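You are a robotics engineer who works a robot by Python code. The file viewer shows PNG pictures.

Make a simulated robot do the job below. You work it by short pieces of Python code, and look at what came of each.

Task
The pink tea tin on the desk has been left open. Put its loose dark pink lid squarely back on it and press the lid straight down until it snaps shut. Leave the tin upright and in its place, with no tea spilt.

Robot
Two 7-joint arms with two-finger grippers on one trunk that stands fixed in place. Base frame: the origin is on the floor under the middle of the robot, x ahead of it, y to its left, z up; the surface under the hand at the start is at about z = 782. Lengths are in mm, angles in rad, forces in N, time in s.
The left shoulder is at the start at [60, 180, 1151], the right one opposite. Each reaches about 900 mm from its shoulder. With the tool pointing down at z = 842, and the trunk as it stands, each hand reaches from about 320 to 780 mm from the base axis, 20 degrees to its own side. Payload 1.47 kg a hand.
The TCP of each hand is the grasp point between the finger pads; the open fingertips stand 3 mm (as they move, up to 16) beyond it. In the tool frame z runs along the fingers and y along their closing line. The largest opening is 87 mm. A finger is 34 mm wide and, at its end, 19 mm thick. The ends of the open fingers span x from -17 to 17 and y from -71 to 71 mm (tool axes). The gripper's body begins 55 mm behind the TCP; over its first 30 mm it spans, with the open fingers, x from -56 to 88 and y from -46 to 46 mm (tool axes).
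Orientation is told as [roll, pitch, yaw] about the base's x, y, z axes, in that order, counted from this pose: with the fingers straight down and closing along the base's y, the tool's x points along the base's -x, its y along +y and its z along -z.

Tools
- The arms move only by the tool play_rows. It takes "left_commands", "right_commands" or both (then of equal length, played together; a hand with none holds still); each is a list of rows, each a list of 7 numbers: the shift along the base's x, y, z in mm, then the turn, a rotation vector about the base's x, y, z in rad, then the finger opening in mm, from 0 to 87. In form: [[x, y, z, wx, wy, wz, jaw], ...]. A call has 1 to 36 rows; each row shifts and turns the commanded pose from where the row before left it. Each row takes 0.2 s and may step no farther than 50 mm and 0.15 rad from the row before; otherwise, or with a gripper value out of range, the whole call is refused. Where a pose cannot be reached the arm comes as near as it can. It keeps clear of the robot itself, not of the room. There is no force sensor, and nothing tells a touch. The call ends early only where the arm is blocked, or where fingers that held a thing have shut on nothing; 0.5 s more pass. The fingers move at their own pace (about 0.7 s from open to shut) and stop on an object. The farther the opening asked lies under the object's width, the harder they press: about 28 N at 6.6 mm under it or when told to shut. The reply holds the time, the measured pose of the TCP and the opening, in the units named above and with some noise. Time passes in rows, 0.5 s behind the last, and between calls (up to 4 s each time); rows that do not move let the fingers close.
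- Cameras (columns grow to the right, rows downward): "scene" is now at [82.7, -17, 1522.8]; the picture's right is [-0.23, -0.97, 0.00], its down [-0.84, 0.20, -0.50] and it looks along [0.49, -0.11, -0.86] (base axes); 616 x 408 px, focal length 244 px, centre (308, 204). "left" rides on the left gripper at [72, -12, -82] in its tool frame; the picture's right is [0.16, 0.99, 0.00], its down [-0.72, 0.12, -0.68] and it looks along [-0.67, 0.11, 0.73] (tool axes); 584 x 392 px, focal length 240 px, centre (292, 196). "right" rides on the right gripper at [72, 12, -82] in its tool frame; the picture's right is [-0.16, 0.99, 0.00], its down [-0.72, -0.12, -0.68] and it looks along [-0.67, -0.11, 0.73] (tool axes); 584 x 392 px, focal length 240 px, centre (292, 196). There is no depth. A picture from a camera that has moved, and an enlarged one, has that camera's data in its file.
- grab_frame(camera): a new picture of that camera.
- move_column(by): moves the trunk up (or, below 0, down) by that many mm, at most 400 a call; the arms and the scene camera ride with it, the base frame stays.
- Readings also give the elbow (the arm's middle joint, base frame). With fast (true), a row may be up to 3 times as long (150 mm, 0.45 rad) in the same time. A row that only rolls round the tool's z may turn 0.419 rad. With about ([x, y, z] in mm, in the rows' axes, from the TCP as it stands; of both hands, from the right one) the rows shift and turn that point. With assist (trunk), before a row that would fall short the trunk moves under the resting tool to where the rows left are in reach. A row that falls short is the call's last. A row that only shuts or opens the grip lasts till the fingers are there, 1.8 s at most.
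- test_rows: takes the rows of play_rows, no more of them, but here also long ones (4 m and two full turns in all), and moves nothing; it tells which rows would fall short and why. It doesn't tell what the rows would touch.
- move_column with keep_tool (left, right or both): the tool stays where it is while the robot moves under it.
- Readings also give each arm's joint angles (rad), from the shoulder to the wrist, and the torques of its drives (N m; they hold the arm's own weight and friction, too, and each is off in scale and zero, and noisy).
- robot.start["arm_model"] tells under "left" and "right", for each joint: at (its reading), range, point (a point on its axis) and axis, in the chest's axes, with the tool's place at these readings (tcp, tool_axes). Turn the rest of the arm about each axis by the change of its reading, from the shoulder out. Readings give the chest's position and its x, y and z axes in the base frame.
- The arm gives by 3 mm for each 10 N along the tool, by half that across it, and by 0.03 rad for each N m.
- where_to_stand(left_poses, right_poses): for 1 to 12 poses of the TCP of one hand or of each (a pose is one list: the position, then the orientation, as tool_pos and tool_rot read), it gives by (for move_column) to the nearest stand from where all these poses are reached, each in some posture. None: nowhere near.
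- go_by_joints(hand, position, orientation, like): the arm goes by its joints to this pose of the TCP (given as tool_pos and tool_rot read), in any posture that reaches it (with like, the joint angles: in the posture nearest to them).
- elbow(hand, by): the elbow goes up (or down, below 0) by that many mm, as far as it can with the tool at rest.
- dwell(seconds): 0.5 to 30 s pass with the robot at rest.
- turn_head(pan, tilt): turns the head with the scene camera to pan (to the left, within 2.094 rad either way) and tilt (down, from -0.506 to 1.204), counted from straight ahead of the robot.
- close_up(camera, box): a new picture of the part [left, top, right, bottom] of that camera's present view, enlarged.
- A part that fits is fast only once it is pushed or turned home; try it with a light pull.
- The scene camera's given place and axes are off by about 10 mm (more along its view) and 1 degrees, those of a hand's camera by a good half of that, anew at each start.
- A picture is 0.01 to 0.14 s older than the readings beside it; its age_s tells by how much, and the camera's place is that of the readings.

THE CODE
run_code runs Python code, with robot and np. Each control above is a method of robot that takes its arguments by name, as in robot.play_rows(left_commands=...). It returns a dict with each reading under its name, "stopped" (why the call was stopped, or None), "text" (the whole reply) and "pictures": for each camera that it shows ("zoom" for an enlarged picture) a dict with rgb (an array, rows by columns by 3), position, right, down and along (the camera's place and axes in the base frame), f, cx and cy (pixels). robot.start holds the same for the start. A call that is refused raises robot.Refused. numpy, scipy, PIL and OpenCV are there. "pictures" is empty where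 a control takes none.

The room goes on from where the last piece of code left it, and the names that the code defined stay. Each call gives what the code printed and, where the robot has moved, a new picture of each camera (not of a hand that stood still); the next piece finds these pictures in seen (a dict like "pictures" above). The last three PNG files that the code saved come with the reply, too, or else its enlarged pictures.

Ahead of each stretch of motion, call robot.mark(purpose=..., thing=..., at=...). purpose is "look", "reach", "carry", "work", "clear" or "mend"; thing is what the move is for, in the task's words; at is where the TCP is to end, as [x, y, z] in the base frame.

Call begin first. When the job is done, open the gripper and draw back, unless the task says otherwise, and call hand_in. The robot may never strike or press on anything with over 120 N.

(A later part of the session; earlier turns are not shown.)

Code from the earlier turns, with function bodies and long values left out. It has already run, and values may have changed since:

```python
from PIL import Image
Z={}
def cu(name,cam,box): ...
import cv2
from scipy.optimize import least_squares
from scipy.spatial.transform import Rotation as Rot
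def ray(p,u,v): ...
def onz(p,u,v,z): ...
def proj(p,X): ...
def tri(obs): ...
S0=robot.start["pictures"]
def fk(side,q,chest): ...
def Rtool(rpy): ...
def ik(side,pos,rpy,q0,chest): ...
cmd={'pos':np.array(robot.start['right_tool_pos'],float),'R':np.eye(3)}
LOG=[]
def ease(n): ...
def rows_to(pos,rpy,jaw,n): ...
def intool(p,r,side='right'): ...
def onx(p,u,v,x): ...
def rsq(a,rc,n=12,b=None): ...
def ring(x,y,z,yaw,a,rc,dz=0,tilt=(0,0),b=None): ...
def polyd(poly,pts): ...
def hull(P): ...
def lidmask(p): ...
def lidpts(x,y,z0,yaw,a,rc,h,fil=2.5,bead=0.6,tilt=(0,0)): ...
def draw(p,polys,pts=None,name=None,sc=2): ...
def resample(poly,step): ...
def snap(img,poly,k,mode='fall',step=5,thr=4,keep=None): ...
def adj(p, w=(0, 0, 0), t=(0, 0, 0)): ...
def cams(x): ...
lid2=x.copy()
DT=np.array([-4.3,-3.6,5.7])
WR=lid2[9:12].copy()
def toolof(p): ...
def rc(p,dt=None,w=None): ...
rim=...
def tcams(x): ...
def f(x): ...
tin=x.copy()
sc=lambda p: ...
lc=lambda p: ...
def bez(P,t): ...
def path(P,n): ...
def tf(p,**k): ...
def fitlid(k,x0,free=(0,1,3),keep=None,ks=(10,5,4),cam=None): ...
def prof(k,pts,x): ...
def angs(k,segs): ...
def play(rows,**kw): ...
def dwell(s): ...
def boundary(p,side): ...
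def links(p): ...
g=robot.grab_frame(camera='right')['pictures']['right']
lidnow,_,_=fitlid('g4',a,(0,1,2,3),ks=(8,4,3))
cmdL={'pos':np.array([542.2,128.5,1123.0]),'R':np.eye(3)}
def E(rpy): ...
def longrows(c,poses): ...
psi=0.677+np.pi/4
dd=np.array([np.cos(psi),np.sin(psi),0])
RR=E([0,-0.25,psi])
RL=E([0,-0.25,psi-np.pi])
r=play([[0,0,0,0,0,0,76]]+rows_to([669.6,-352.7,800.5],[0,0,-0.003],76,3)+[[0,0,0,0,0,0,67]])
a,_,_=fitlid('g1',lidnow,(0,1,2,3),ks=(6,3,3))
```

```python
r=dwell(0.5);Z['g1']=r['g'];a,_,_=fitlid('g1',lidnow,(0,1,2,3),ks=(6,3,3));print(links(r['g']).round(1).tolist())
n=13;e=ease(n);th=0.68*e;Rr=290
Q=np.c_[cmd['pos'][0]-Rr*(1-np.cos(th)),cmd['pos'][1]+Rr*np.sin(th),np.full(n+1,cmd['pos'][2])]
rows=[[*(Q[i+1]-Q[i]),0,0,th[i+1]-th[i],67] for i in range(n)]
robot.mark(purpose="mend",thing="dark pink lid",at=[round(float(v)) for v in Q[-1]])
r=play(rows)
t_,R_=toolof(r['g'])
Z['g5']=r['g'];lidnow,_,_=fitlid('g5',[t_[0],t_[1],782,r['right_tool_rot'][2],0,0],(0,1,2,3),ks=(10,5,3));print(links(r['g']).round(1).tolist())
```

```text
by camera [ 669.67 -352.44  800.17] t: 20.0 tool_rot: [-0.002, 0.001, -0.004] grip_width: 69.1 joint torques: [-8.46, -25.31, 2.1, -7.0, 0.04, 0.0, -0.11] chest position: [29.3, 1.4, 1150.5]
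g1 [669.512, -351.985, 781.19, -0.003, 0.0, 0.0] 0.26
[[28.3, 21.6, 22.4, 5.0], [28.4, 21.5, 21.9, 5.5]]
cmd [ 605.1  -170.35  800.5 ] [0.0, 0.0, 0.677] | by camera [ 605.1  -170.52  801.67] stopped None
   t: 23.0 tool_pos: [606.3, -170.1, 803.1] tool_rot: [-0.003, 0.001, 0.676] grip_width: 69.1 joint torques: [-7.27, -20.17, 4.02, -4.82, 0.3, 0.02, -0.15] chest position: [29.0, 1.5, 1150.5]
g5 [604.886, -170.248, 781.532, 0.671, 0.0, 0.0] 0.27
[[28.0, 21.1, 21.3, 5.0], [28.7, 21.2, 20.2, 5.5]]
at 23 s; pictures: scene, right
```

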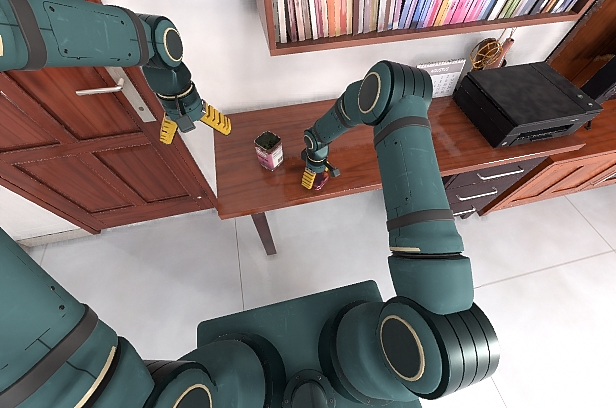

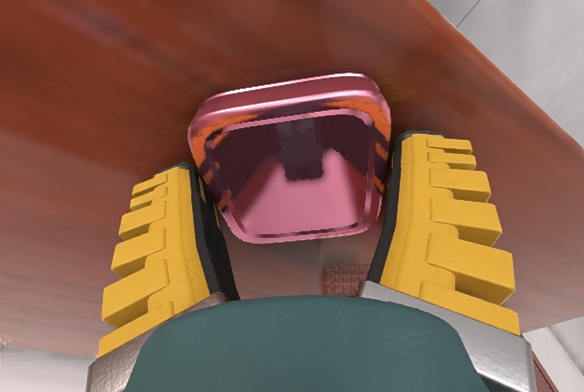

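```python
from scipy.spatial.transform import Slerp
pl=S0['left'];McL=Rtool([0,0,0]).T@np.c_[pl['right'],pl['down'],pl['along']];u_,_,v_=np.linalg.svd(McL);McL=u_@v_
def toolofL(p):
    R=np.c_[p['right'],p['down'],p['along']]@McL.T
    return np.array(p['position'])-R@[72,-12,-82],R
def mkrows(Q,Rs,jaws): return [[float(v) for v in(*(Q[i+1]-Q[i]),*Rot.from_matrix(Rs[i+1]@Rs[i].T).as_rotvec(),jaws[i])] for i in range(len(Q)-1)]
def slerp(A,B,u): return Slerp([0,1],Rot.from_matrix([A,B]))(np.clip(u,0,1)).as_matrix()
def play2(rr,rl):
    r=robot.play_rows(right_commands=rr,left_commands=rl)
    for c,rows in((cmd,rr),(cmdL,rl)):
        for q in rows: c['pos']=c['pos']+q[:3];c['R']=Rot.from_rotvec(q[3:6]).as_matrix()@c['R']
    return report(r)
def report(r):
    r['g']=robot.grab_frame(camera='right')['pictures']['right'];r['gl']=robot.grab_frame(camera='left')['pictures']['left']
    print('t',r['t'],'stopped',r['stopped'],'chest',r['chest position'])
    for s,c,t in(('right',cmd,toolof(r['g'])[0]),('left',cmdL,toolofL(r['gl'])[0])):
        print(s,'cmd',c['pos'],Rot.from_matrix(c['R']).as_euler('xyz').round(3).tolist(),'cam',t,'read',r[s+'_tool_pos'],r[s+'_tool_rot'],'w',r[s+'_grip_width'],'\n    tq',r[s+'_joint torques'],'q',r[s+'_joint angles'])
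        if r['stopped']: c['pos']=t.copy();c['R']=E(r[s+'_tool_rot'])
    LOG.append((cmd['pos'].copy(),r));return r
tau=0.3;psi=0.674+np.pi/4;dd=np.array([np.cos(psi),np.sin(psi),0]);ee=np.array([np.sin(psi),-np.cos(psi),0])
RR=E([0,-tau,psi]);RL=E([0,-tau,psi-np.pi]);c0=np.array([*lidnow[:2],815.])
n=18
QL,e=path([cmdL['pos'],[580,20,980],c0+110*dd+[0,0,60],c0+82*dd],n);rl=mkrows(QL,slerp(cmdL['R'],RL,e),[28]*n)
QR,e2=path([cmd['pos'],cmd['pos']+[0,0,60],c0-90*dd+[0,0,50],c0-82*dd],n-3)
QR=np.vstack([[QR[0]]*3,QR]);e2=np.r_[0,0,0,e2]
rr=mkrows(QR,slerp(cmd['R'],RR,(e2-0.17)/0.83),[78]*9+[28]*(n-9))
for a_,b_,x_,y_ in zip(QR[1:],QL[1:],rr,rl): print(a_,b_,np.linalg.norm(x_[3:6]).round(3),np.linalg.norm(y_[3:6]).round(3),np.linalg.norm(y_[:3]).round())
t=robot.test_rows(right_commands=rr,left_commands=rl);print(t['text'])
if t['text']=='every row is in reach':
    robot.mark(purpose="mend",thing="dark pink lid",at=[round(float(v)) for v in c0-55*dd-[0,0,12]])
    r=play2(rr,rl)
    cu("s_two","scene",[270,140,370,215])
```

```text
[ 605.1  -170.35  800.5 ] [ 542.91  126.47 1120.33] 0.0 0.015 3.0
[ 605.1  -170.35  800.5 ] [ 544.93  120.7  1112.72] 0.0 0.043 10.0
[ 605.1  -170.35  800.5 ] [ 548.14  111.65 1100.8 ] 0.0 0.068 15.0
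[ 605.09 -170.37  802.19] [ 552.4    99.8  1085.19] 0.0 0.089 20.0
[ 605.06 -170.71  806.92] [ 557.56   85.62 1066.51] 0.0 0.106 24.0
[ 604.9  -172.05  814.13] [ 563.48   69.6  1045.37] 0.0 0.12 27.0
[ 604.52 -175.35  822.97] [ 569.98   52.22 1022.36] 0.005 0.131 30.0
[ 603.83 -181.45  832.19] [576.85  33.98 998.07] 0.084 0.138 31.0
[ 602.79 -190.55  840.33] [583.87  15.39 973.09] 0.093 0.141 32.0
[ 601.47 -202.03  846.2 ] [590.76  -3.07 947.96] 0.099 0.141 32.0
[ 600.01 -214.82  849.08] [597.23 -20.87 923.24] 0.1 0.138 31.0
[ 598.54 -227.67  848.58] [602.99 -37.51 899.5 ] 0.099 0.131 30.0
[ 597.23 -239.11  844.47] [607.73 -52.47 877.32] 0.093 0.12 27.0
[ 596.28 -247.33  837.17] [611.21 -65.29 857.32] 0.084 0.106 24.0
[ 595.82 -251.32  828.67] [613.31 -75.53 840.21] 0.072 0.089 20.0
[ 595.72 -252.24  821.41] [614.12 -82.9  826.82] 0.056 0.068 15.0
[ 595.74 -251.97  816.67] [614.13 -87.29 818.1 ] 0.036 0.043 10.0
[ 595.77 -251.74  815.  ] [614.   -88.76 815.  ] 0.013 0.015 3.0
every row is in reach
t 27.0 stopped None chest [29.4, 1.6, 1150.5]
right cmd [ 595.77 -251.74  815.  ] [-0.0, -0.3, 1.459] cam [ 597.13 -251.66  814.91] read [597.0, -251.8, 814.9] [0.003, -0.302, 1.461] w 29.3 
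    tq [-7.42, -23.47, 6.97, -3.94, 0.32, -0.14, -0.04] q [0.564, 1.079, 0.382, 1.485, -0.63, 0.658, -1.339]
left cmd [614.   -88.76 815.  ] [0.0, -0.3, -1.682] cam [614.78 -90.05 816.57] read [614.4, -87.9, 816.4] [-0.004, -0.297, -1.682] w 30.1 
    tq [-7.62, -22.69, 6.88, -2.37, 0.29, -0.35, 0.08] q [-0.028, 1.393, 0.403, 1.208, -0.703, 0.731, -0.991]
s_two {'position': array([  82.8,  -16.7, 1522.8]), 'right': array([-0.23, -0.97,  0.  ]), 'down': array([-0.84,  0.2 , -0.5 ]), 'along': array([ 0.49, -0.11, -0.86]), 'f': 1329.7, 'cx': 242.7, 'cy': 348.2, 'age_s': 0.047, 'rgb': (408, 616, 3)}
at 27 s; pictures: scene, right, left, s_two.png
```

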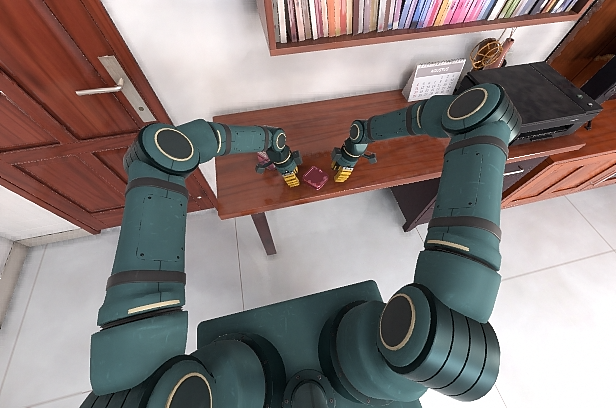

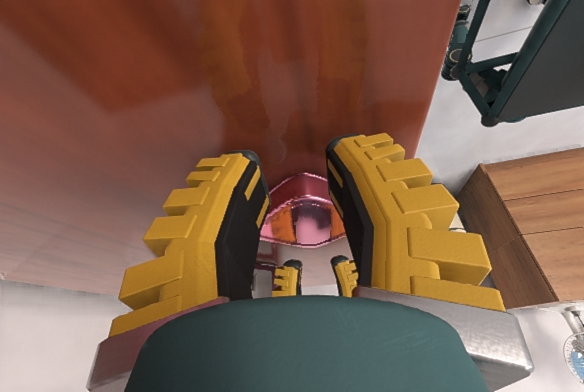

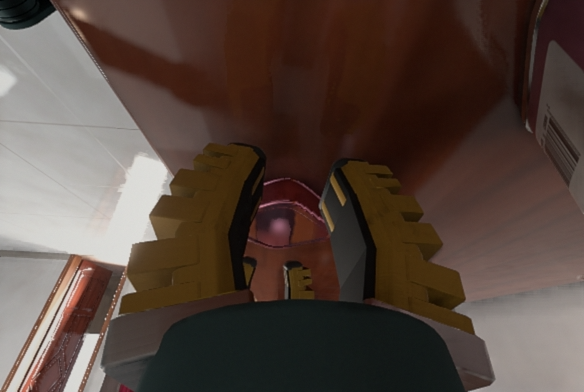

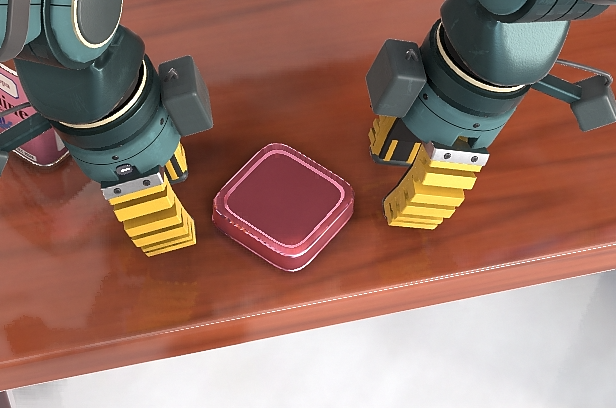

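```python
def cu(name,cam,box,gamma=None):
    p=robot.close_up(camera=cam,box=box)["pictures"]["zoom"];Z[name]=p
    im=p['rgb'] if gamma is None else (255*(p['rgb']/255.)**gamma).astype(np.uint8)
    Image.fromarray(im).resize((im.shape[1]*2,im.shape[0]*2),Image.BICUBIC).save(name+".png");return p
cu("r_v1","right",[200,125,400,300],0.7)
cu("l_v1","left",[195,130,395,305],0.5)
cu("s_v1","scene",[278,155,356,200])
```

```text
at 27 s; pictures: r_v1.png, l_v1.png, s_v1.png
```

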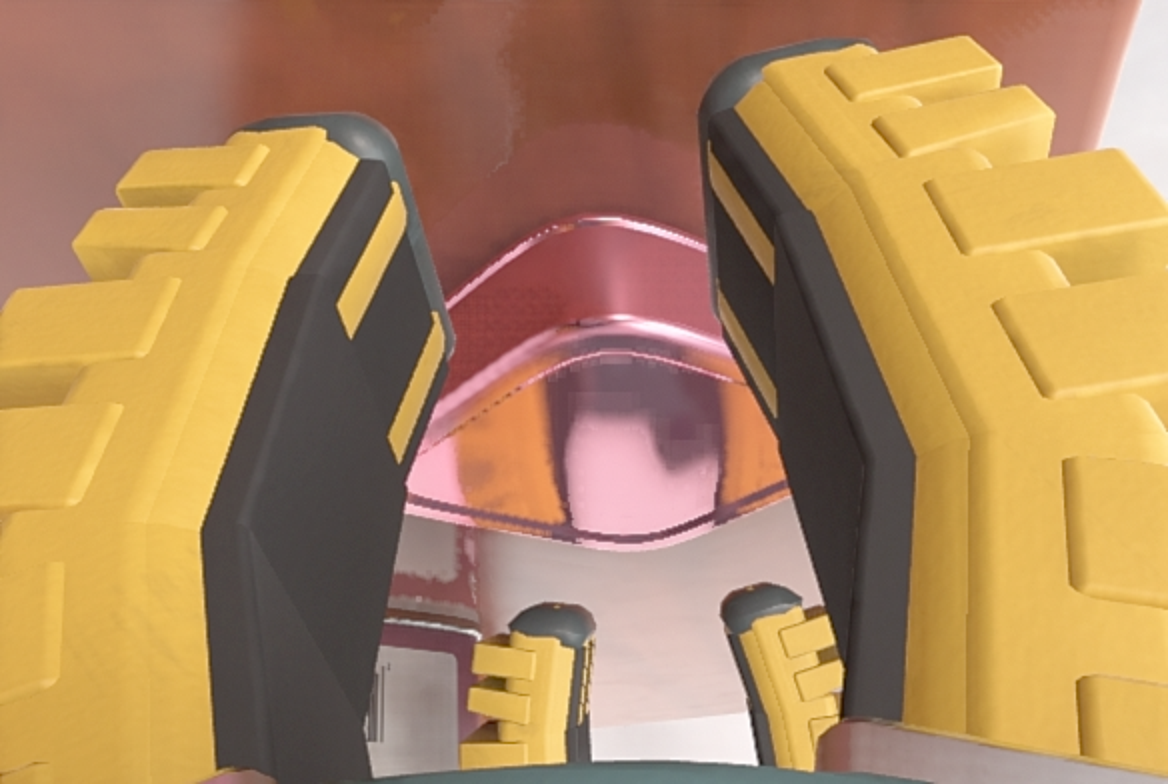

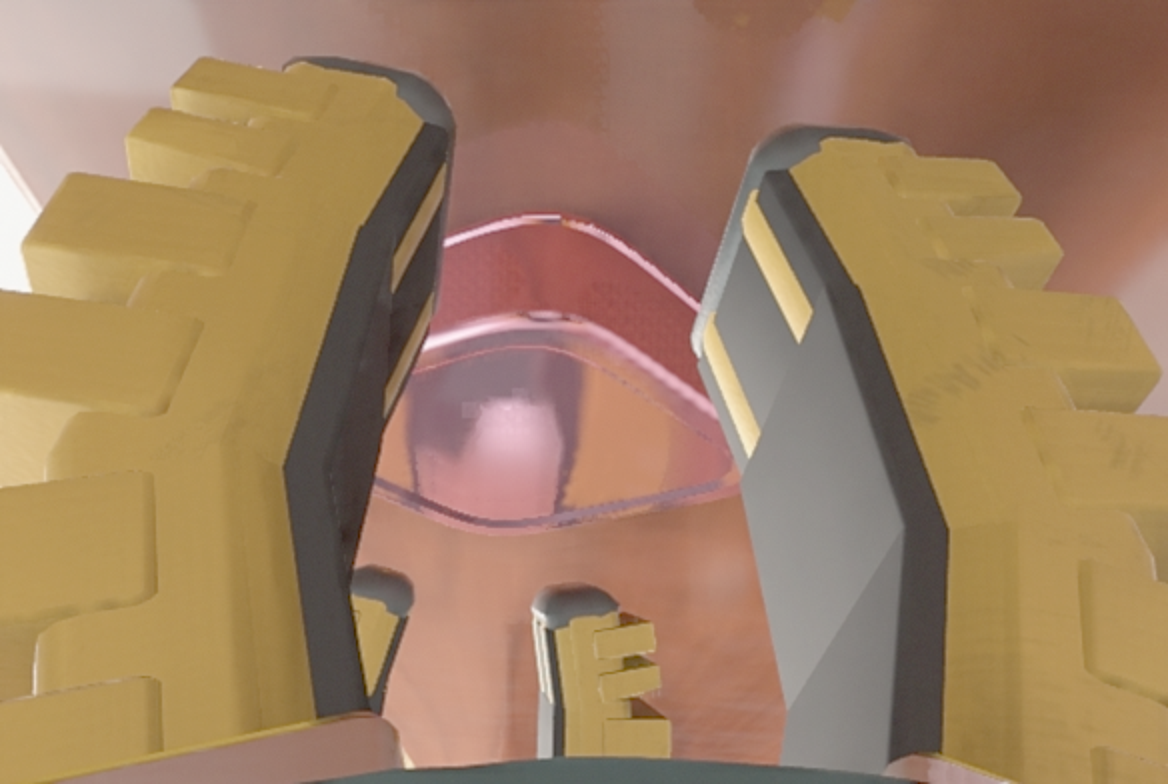

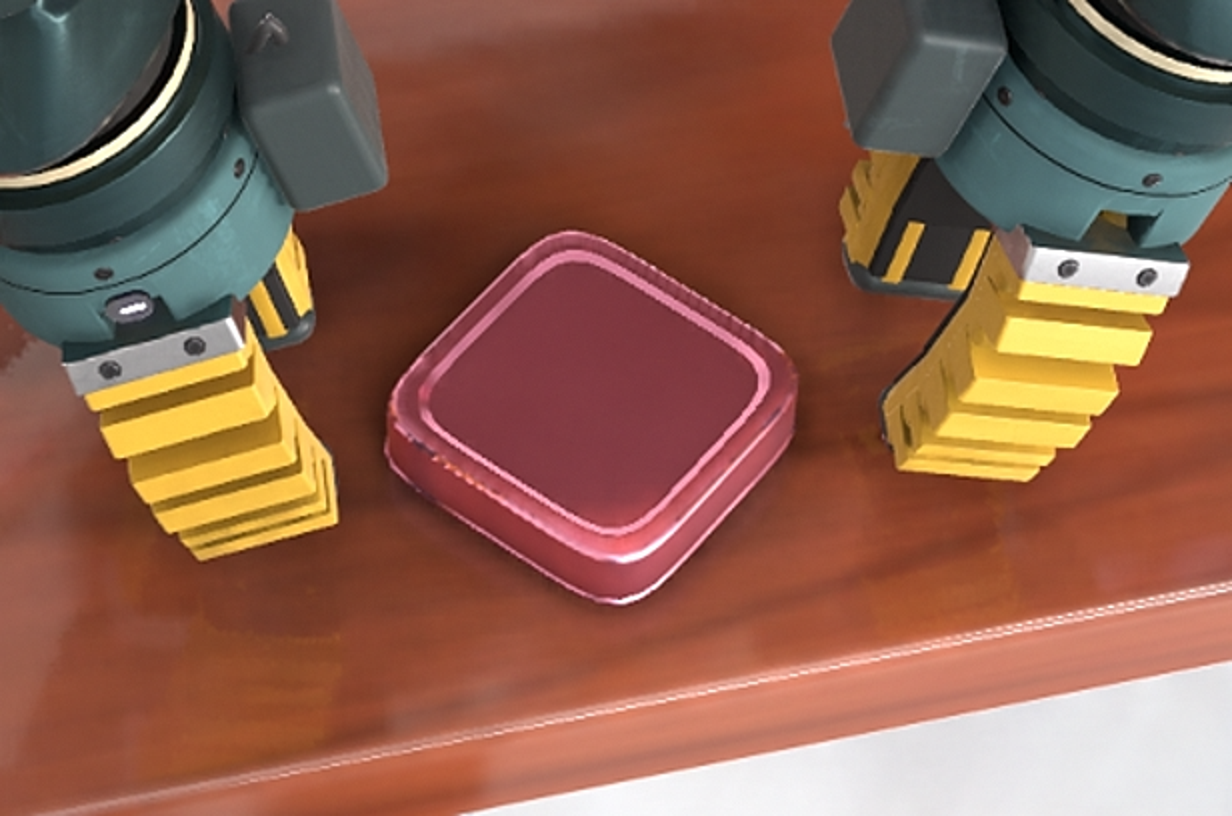

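```python
ptsR=[((398,185),(711,148),8.3),((436,315),(719,290),-8.3),((360,159),(736,107),12.3),((291,281),(812,212),15.2),((201,525),(915,456),16.5)]
ptsL=[((445,168),(752,195)),((433,298),(708,318)),((424,122),(790,170)),((360,229),(858,290)),((284,466),(948,528))]
c=tf(Z['r_v1']);F3=[]
for a_,b_,x_ in ptsR:
    A=onx(c,a_[0]/2,a_[1]/2,x_);B=onx(c,b_[0]/2,b_[1]/2,x_);print(A,B,'mid',((A+B)/2)[1].round(2));h=(B[1]-A[1])/2;z_=(A[2]+B[2])/2
    F3+=[[x_,-h,z_],[x_,h,z_]]
F3=np.array(F3)
DTL=np.zeros(3);WL=tin[13:16].copy()
def lcam(p,dt=None,w=None):
    t,R=toolofL(p);return adj(p,WL if w is None else w,R@(DTL if dt is None else dt))
tl,Rl=toolofL(Z['l_v1']);uv=np.array(ptsL,float).reshape(-1,2)/2
def f(x):
    P=F3.copy();P[:,1]+=np.sign(P[:,1])*0.4*(P[:,2]+60)/65
    return np.r_[(proj(lcam(Z['l_v1'],x[:3],x[3:6]),P@Rl.T+tl)-uv).ravel()/1.0,(x[3:6]-tin[13:16])/0.005]
s=least_squares(f,np.zeros(6),loss='soft_l1',x_scale='jac');print('left cam',s.x.round(3).tolist(),np.abs(s.fun).mean());DTL=s.x[:3].copy();WL=s.x[3:].copy()
x0=np.r_[lidnow[:2],782,lidnow[3],0,0]
aR,M1,E1=fitlid('r_v1',x0,(0,1,2,3),keep=lambda q:228<q[0]<352 or (q[1]>240 and 210<q[0]<390),ks=(12,6,3))
aL,M2,E2=fitlid('l_v1',x0,(0,1,2,3),keep=lambda q:226<q[0]<346 or (q[1]>235 and 192<q[0]<365),ks=(16,6,3),cam=lcam(Z['l_v1']))
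aS,M3,E3=fitlid('s_v1',x0,(0,1,3),ks=(14,6,3),cam=sc(Z['s_v1']))
draw(Z['r_v1'],[M1],E1,'f1.png');draw(Z['l_v1'],[M2],E2,'f2.png');draw(Z['s_v1'],[M3],E3,'f3.png')
# the other hand's fingertips as each camera sees them
def toolpt(cam,u,v,tool,x):
    t,R=tool;o,d=ray(cam,u/2,v/2);o=R.T@(o-t);d=R.T@d;return o+d*(x-o[0])/d[0]
tr=toolof(Z['r_v1'])
print('left tips by right cam',[toolpt(rc(Z['r_v1']),u,v,(tl,Rl),x) for u,v,x in[(573,647,-12.3),(741,634,-12.3),(552,602,9),(762,582,9),(595,622,-9),(721,607,-9)]])
print('right tips by left cam',[toolpt(lcam(Z['l_v1']),u,v,tr,x) for u,v,x in[(398,617,-12.3),(555,630,-12.3),(575,585,9),(413,598,-9),(532,607,-9)]])
```

```text
[  8.3  -14.97  10.26] [ 8.3  15.57  9.46] mid 0.3
[ -8.3  -14.88   9.2 ] [-8.3  15.34  7.74] mid 0.23
[ 12.3  -17.61   9.58] [12.3  18.1   9.68] mid 0.24
[ 15.2  -19.93 -11.09] [ 15.2  21.2 -10.7] mid 0.64
[ 16.5  -21.09 -35.61] [ 16.5  22.4 -36. ] mid 0.65
left cam [0.628, 0.409, 3.776, 0.001, -0.015, 0.003] 1.2330910661347503
r_v1 [610.491, -166.932, 778.885, 0.539, 0.0, 0.0] 0.82
l_v1 [605.944, -179.724, 777.202, 0.71, 0.0, 0.0] 0.34
s_v1 [605.492, -170.387, 782.0, 0.676, 0.0, 0.0] 0.71
left tips by right cam [array([-12.3 ,  17.74,   7.61]), array([-12.3 , -18.32,   7.3 ]), array([ 9.  , 24.  , 16.78]), array([  9.  , -25.59,  17.  ]), array([-9.  , 12.74, 12.23]), array([ -9.  , -14.92,  13.03])]
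right tips by left cam [array([-12.3 ,  19.64,   4.85]), array([-12.3 , -14.95,   4.98]), array([  9.  , -21.09,  14.26]), array([-9.  , 16.97,  8.91]), array([-9.  , -9.66,  9.24])]
at 27 s; pictures: f1.png, f2.png, f3.png
```

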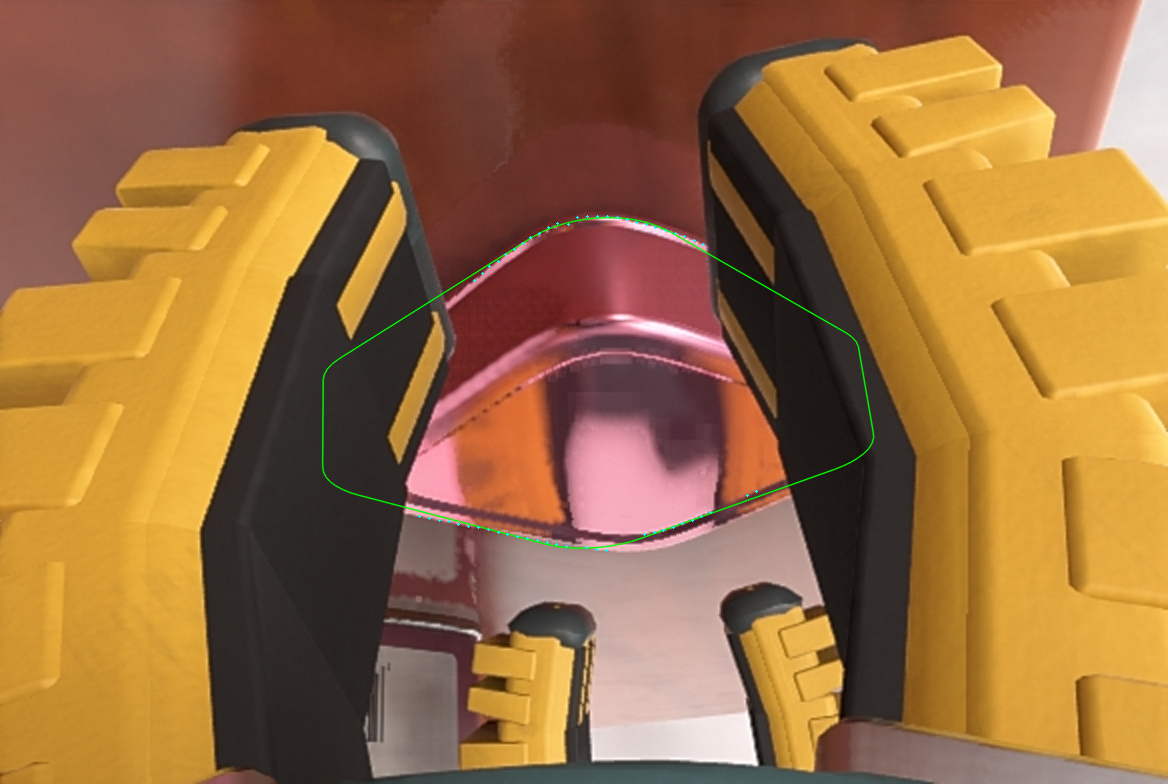

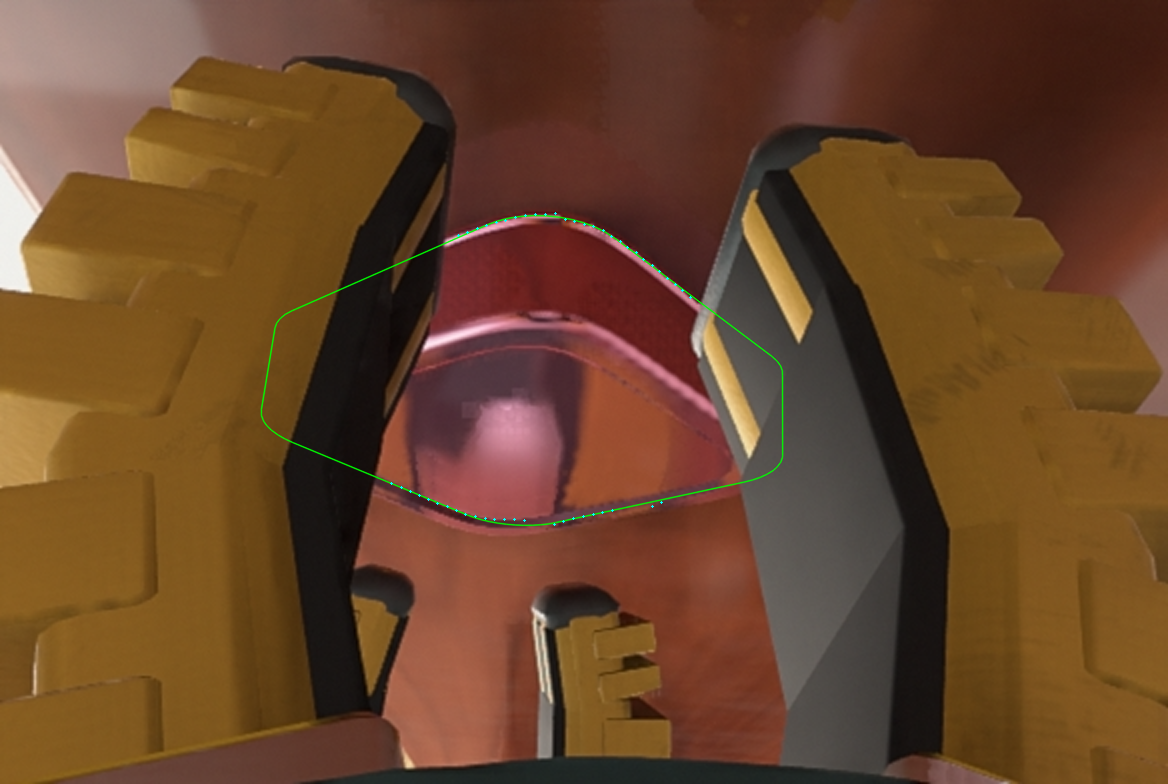

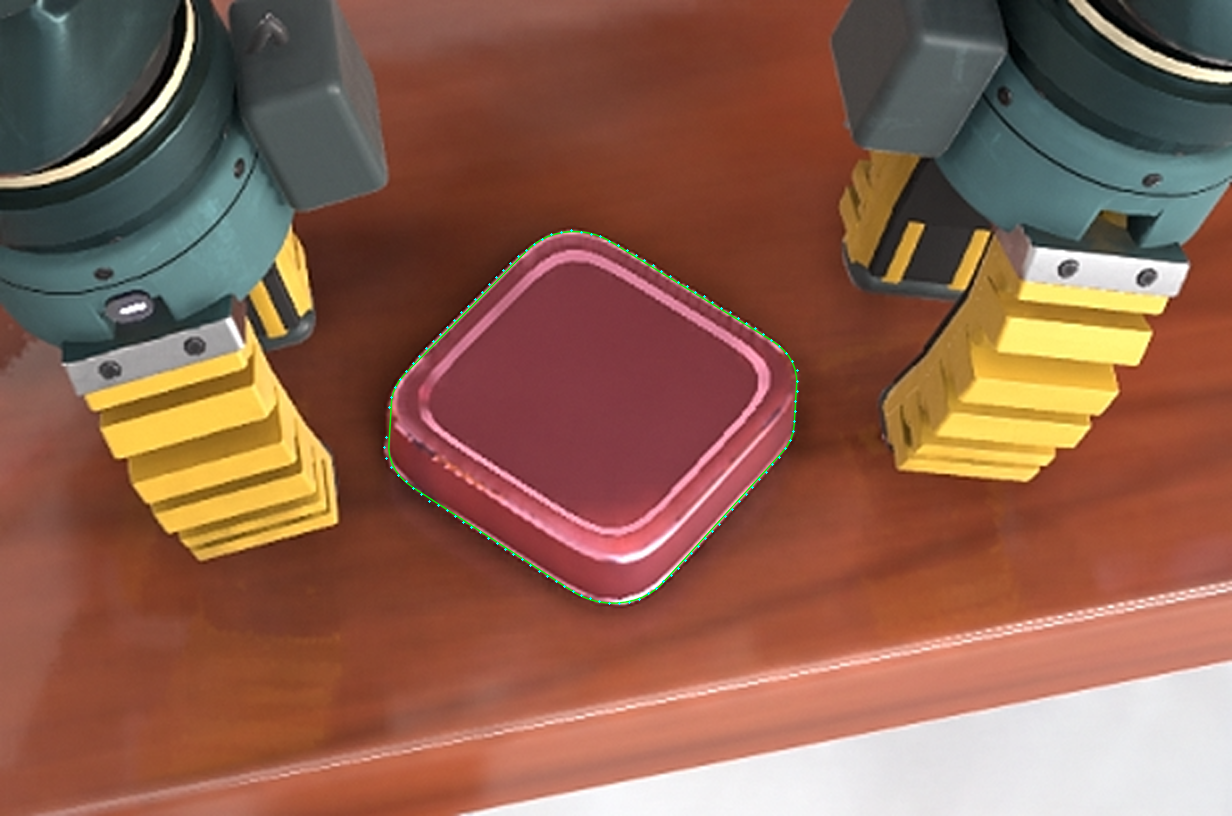

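```python
nearR=np.array([(450,304),(480,276),(510,251),(540,232),(570,220),(600,215),(630,218),(660,227),(703,245)])/2
farR=np.array([(412,515),(470,527),(530,540),(580,548),(620,551),(660,546),(710,528),(750,512),(785,497)])/2
nearL=np.array([(447,240),(480,226),(510,217),(545,213),(580,220),(610,234),(650,263),(695,298)])/2
farL=np.array([(378,498),(420,515),(460,530),(500,535),(550,531),(600,523),(660,510),(735,492)])/2
tipsR=[((573,647),(-12.3,17.9+.4,9.6)),((741,634),(-12.3,-17.9-.4,9.6))]
tipsL=[((398,617),(-12.3,17.9,9.6)),((555,630),(-12.3,-17.9,9.6))]
uvR=np.array([(a_,b_) for a_,b_,_ in ptsR],float).reshape(-1,2)/2
LP=lambda x,y,z,yaw,t=(0,0):lidpts(x,y,z,yaw,*lid2[4:7],fil=0.87,bead=0.72,tilt=t)
def f(x):
    dR,wR,dL,wL,lp,jR,jL,j0=x[0:3],x[3:6],x[6:9],x[9:12],x[12:15],x[15:18],x[18:21],x[21:24]
    g=x[24:];P=np.array([[g[0],g[1],g[2]],[-g[0],g[1],g[2]],g[3:6],g[6:9],g[9:12]]);P=np.stack([P*[1,-1,1],P],1).reshape(-1,3)
    PL=P.copy();PL[:,1]+=np.sign(P[:,1])*0.4*(P[:,2]+60)/65
    cR=rc(Z['r_v1'],dR,wR);cL=lcam(Z['l_v1'],dL,wL);o=[]
    o.append((proj(cR,P@tr[1].T+tr[0])-uvR).ravel()/1.5);o.append((proj(cL,PL@Rl.T+tl)-uv).ravel()/1.5)
    cR=adj(cR,t=jR);cL=adj(cL,t=jL);L=LP(lp[0],lp[1],782,lp[2])
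    o.append(polyd(hull(proj(cR,L)),np.vstack([nearR,farR])));o.append(polyd(hull(proj(cL,L)),np.vstack([nearL,farL])))
    T=P[[5,4]]*[-1,1,1];TL=PL[[5,4]]*[-1,1,1]
    o.append((proj(cR,TL@Rl.T+tl+jL)-np.array([t[0] for t in tipsR])/2).ravel());o.append((proj(cL,T@tr[1].T+tr[0]+jR)-np.array([t[0] for t in tipsL])/2).ravel())
    c=adj(lcam(Z['l_tin'],dL,wL),t=j0);o.append(0.3*polyd(proj(c,ring(*tin[:6])),rim['l_tin']))
    o+=[(dR-DT)/0.7,(wR-WR)/[.002,.003,.004],dL/5,wL/.01,(lp-[605.1,-170.3,.674])/[.7,.7,.005],jR/.8,jL/.8,j0/1.5,(g[[3,6,9]]-[12.3,15.2,16.5])/1]
    return np.concatenate(o)
x=np.r_[DT,WR,DTL,WL,605.1,-170.3,.674,np.zeros(9),8.3,15.2,9.5,12.3,17.9,9.6,15.2,20.5,-11,16.5,21.7,-35.8]
s=least_squares(f,x,loss='soft_l1',x_scale='jac');x=s.x
for n_,i,j in[('dR',0,3),('wR',3,6),('dL',6,9),('wL',9,12),('lid',12,15),('jR',15,18),('jL',18,21),('j0',21,24),('g',24,36)]: print(n_,x[i:j].round(4).tolist())
print(np.abs(s.fun).mean(),np.abs(s.fun).max())
cal=x.copy()
for nm,t in(('R',tr[0]+x[15:18]),('L',tl+x[18:21])):
    v=t-[x[12],x[13],782];print(nm,'along',(v@dd).round(2),'side',(v@ee).round(2),'up',v[2].round(2))
```

```text
dR [-4.0732, -4.0546, 5.5179]
wR [0.0016, 0.0085, 0.0023]
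dL [0.7139, -1.4751, 3.8658]
wL [-0.0017, 0.0027, 0.0038]
lid [605.7466, -170.4905, 0.6719]
jR [-0.4023, -0.2825, 0.5102]
jL [-0.276, 0.6544, -0.7741]
j0 [0.3544, 1.0138, 0.1951]
g [8.9179, 15.1364, 8.9291, 14.4596, 17.316, 6.5332, 14.4397, 20.9976, -9.7929, 14.5763, 22.6372, -34.3038]
0.520320007760661 2.9662902564049602
R along -81.95 side 0.09 up 33.42
L along 81.56 side -0.31 up 33.8
at 27 s; pictures: none, as the robot has not moved
```

```python
DT,WR,DTL,WL=cal[0:3].copy(),cal[3:6].copy(),cal[6:9].copy(),cal[9:12].copy()
ez=np.array([0,0,1.])
def both(PR,PL,n,jaw=28,dR=None,dL=None):
    o=[]
    for c,P,dRm in((cmd,PR,dR),(cmdL,PL,dL)):
        Q,e=path([c['pos']]+[c['pos']+p for p in P],n)
        o.append(mkrows(Q,slerp(c['R'],c['R'] if dRm is None else dRm@c['R'],e),[jaw]*n))
    return o
r=play2(*both([8*dd-14.2*ez,16*dd-14.2*ez,26*dd-14.2*ez],[-8*dd-14.6*ez,-16*dd-14.6*ez,-25.6*dd-14.6*ez+0.3*ee],6))
cu("r_v2","right",[200,125,400,300],0.7)
cu("l_v2","left",[195,130,395,305],0.5)
cu("s_v2","scene",[278,150,356,200])
```

```text
t 28.5 stopped None chest [29.3, 1.3, 1150.5]
right cmd [ 598.66 -225.9   800.8 ] [-0.0, -0.3, 1.459] cam [ 600.82 -226.68  802.04] read [599.0, -226.9, 802.1] [0.001, -0.298, 1.46] w 29.3 
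    tq [-8.99, -22.06, 7.29, -3.17, 0.44, -0.18, -0.09] q [0.517, 1.115, 0.358, 1.478, -0.641, 0.625, -1.293]
left cmd [ 611.45 -114.23  800.4 ] [0.0, -0.3, -1.682] cam [ 613.32 -114.38  802.01] read [612.5, -113.8, 801.8] [-0.004, -0.297, -1.682] w 30.3 
    tq [-7.36, -23.12, 7.05, -2.86, 0.37, -0.61, 0.19] q [-0.072, 1.454, 0.398, 1.14, -0.7, 0.733, -0.977]
at 29 s; pictures: scene, right, left, r_v2.png, l_v2.png, s_v2.png
```

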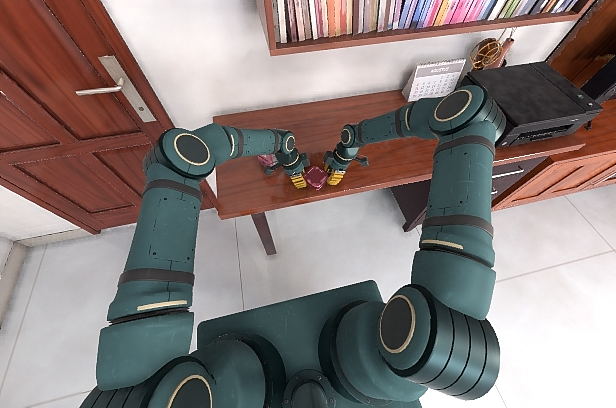

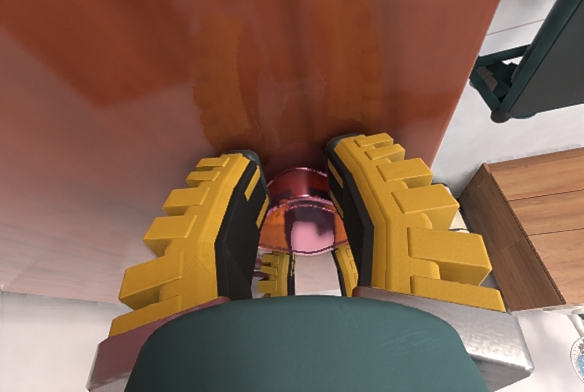

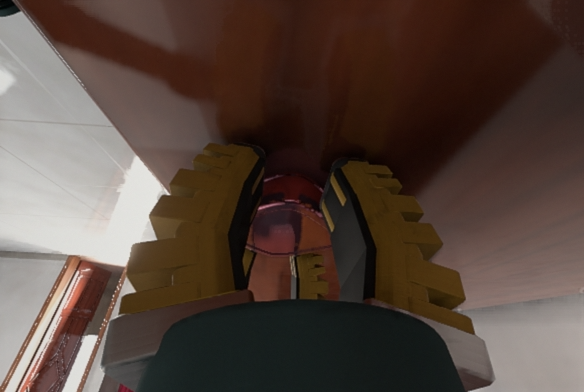

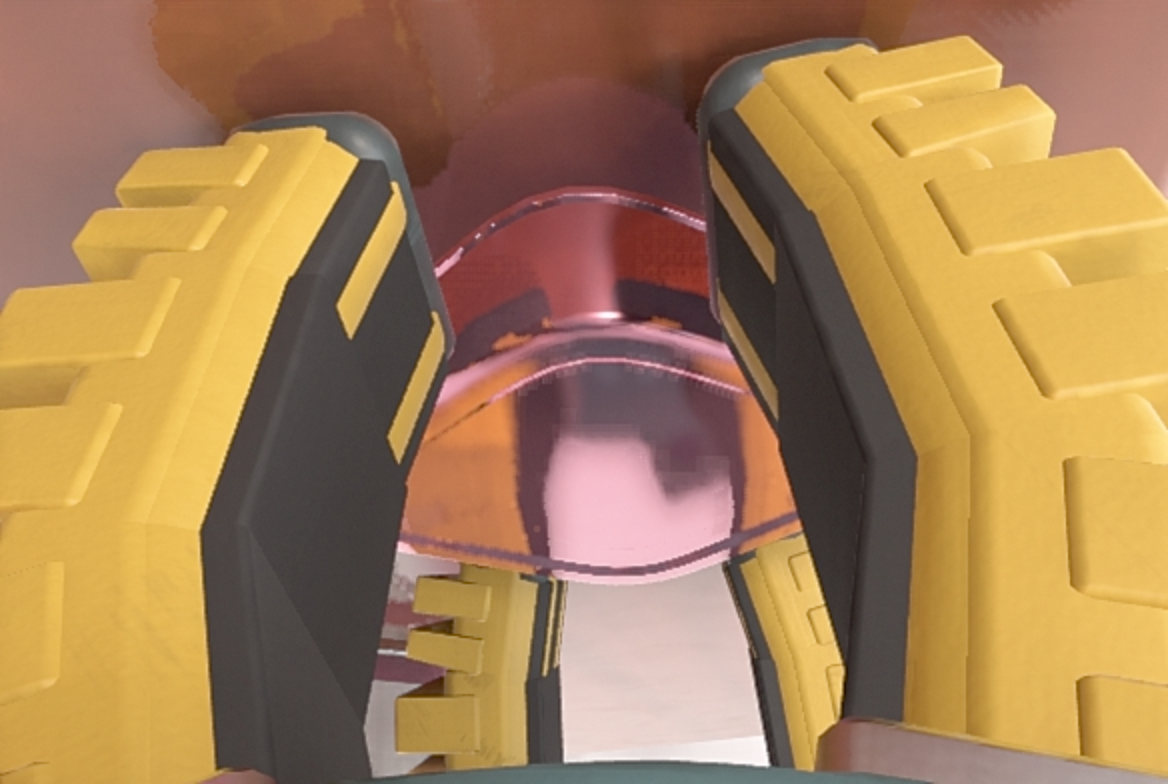

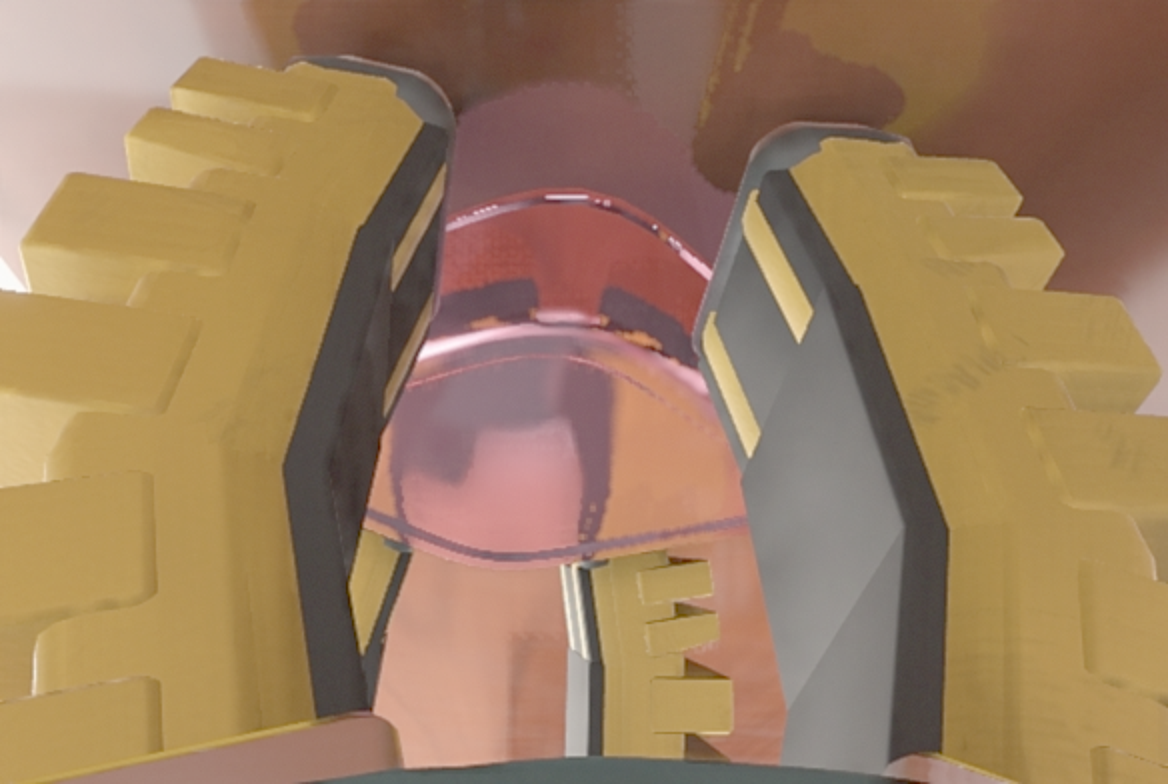

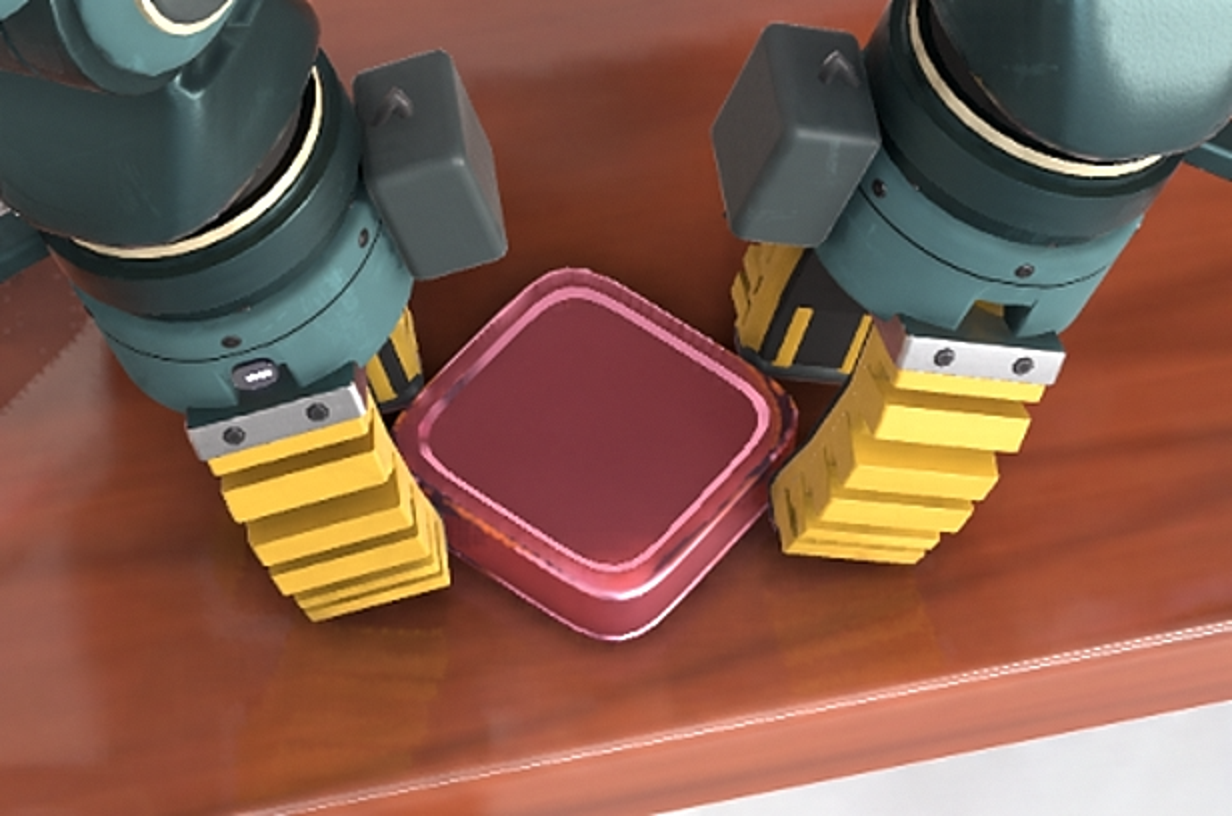

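```python
r=play2(*both([1.5*dd-1.2*ez,4.5*dd-1.2*ez],[-1.5*dd-1.0*ez,-4.5*dd-1.0*ez],3))
cu("r_v3","right",[200,125,400,300],0.7)
cu("l_v3","left",[195,130,395,305],0.5)
cu("s_v3","scene",[278,150,356,200])
def shift(k0,k1,box):
    l,t,r_,b=[v//2 for v in box];g=lambda k:cv2.cvtColor(Z[k]['rgb'],cv2.COLOR_RGB2GRAY).astype(np.float32)
    A=g(k0)[t:b,l:r_];m=18;B=cv2.copyMakeBorder(g(k1),m,m,m,m,cv2.BORDER_REPLICATE)[t:b+2*m,l:r_+2*m]
    M=cv2.matchTemplate(B,A,cv2.TM_CCOEFF_NORMED);M2=cv2.resize(M,None,fx=8,fy=8,interpolation=cv2.INTER_CUBIC);j,i=np.unravel_index(M2.argmax(),M2.shape)
    return round((i+.5)/8-.5-m,1),round((j+.5)/8-.5-m,1),round(float(M.max()),2)
def bend(kr,kl): print('tip shifts px (0.2 mm/px)',[tuple(map(float,v)) for v in(shift('r_v1',kr,(130,150,370,260)),shift('r_v1',kr,(730,80,980,180)),shift('l_v1',kl,(190,90,430,200)),shift('l_v1',kl,(770,170,1000,270)))])
bend('r_v2','l_v2');bend('r_v3','l_v3')
```

```text
t 29.3 stopped None chest [29.0, 1.5, 1150.6]
right cmd [ 599.16 -221.43  799.6 ] [-0.0, -0.3, 1.459] cam [ 599.28 -226.76  800.9 ] read [599.0, -226.7, 801.4] [0.0, -0.296, 1.456] w 30.2 
    tq [-12.85, -18.22, 10.82, -1.32, 1.21, -0.49, -0.15] q [0.511, 1.115, 0.354, 1.48, -0.642, 0.62, -1.285]
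left cmd [ 610.95 -118.7   799.4 ] [0.0, -0.3, -1.682] cam [ 614.15 -115.8   800.67] read [612.5, -113.9, 801.3] [-0.003, -0.291, -1.68] w 31.0 
    tq [-13.35, -18.98, 10.45, -2.45, 1.16, -1.56, 0.15] q [-0.073, 1.456, 0.396, 1.136, -0.702, 0.735, -0.974]
tip shifts px (0.2 mm/px) [(-0.4, 0.3, 1.0), (0.3, 0.2, 1.0), (-0.2, 0.1, 0.99), (0.3, 0.6, 0.98)]
tip shifts px (0.2 mm/px) [(-1.7, 0.4, 0.99), (1.8, -0.1, 1.0), (0.3, 0.1, 0.98), (-0.3, 0.2, 0.98)]
at 29 s; pictures: scene, r_v3.png, l_v3.png, s_v3.png
```

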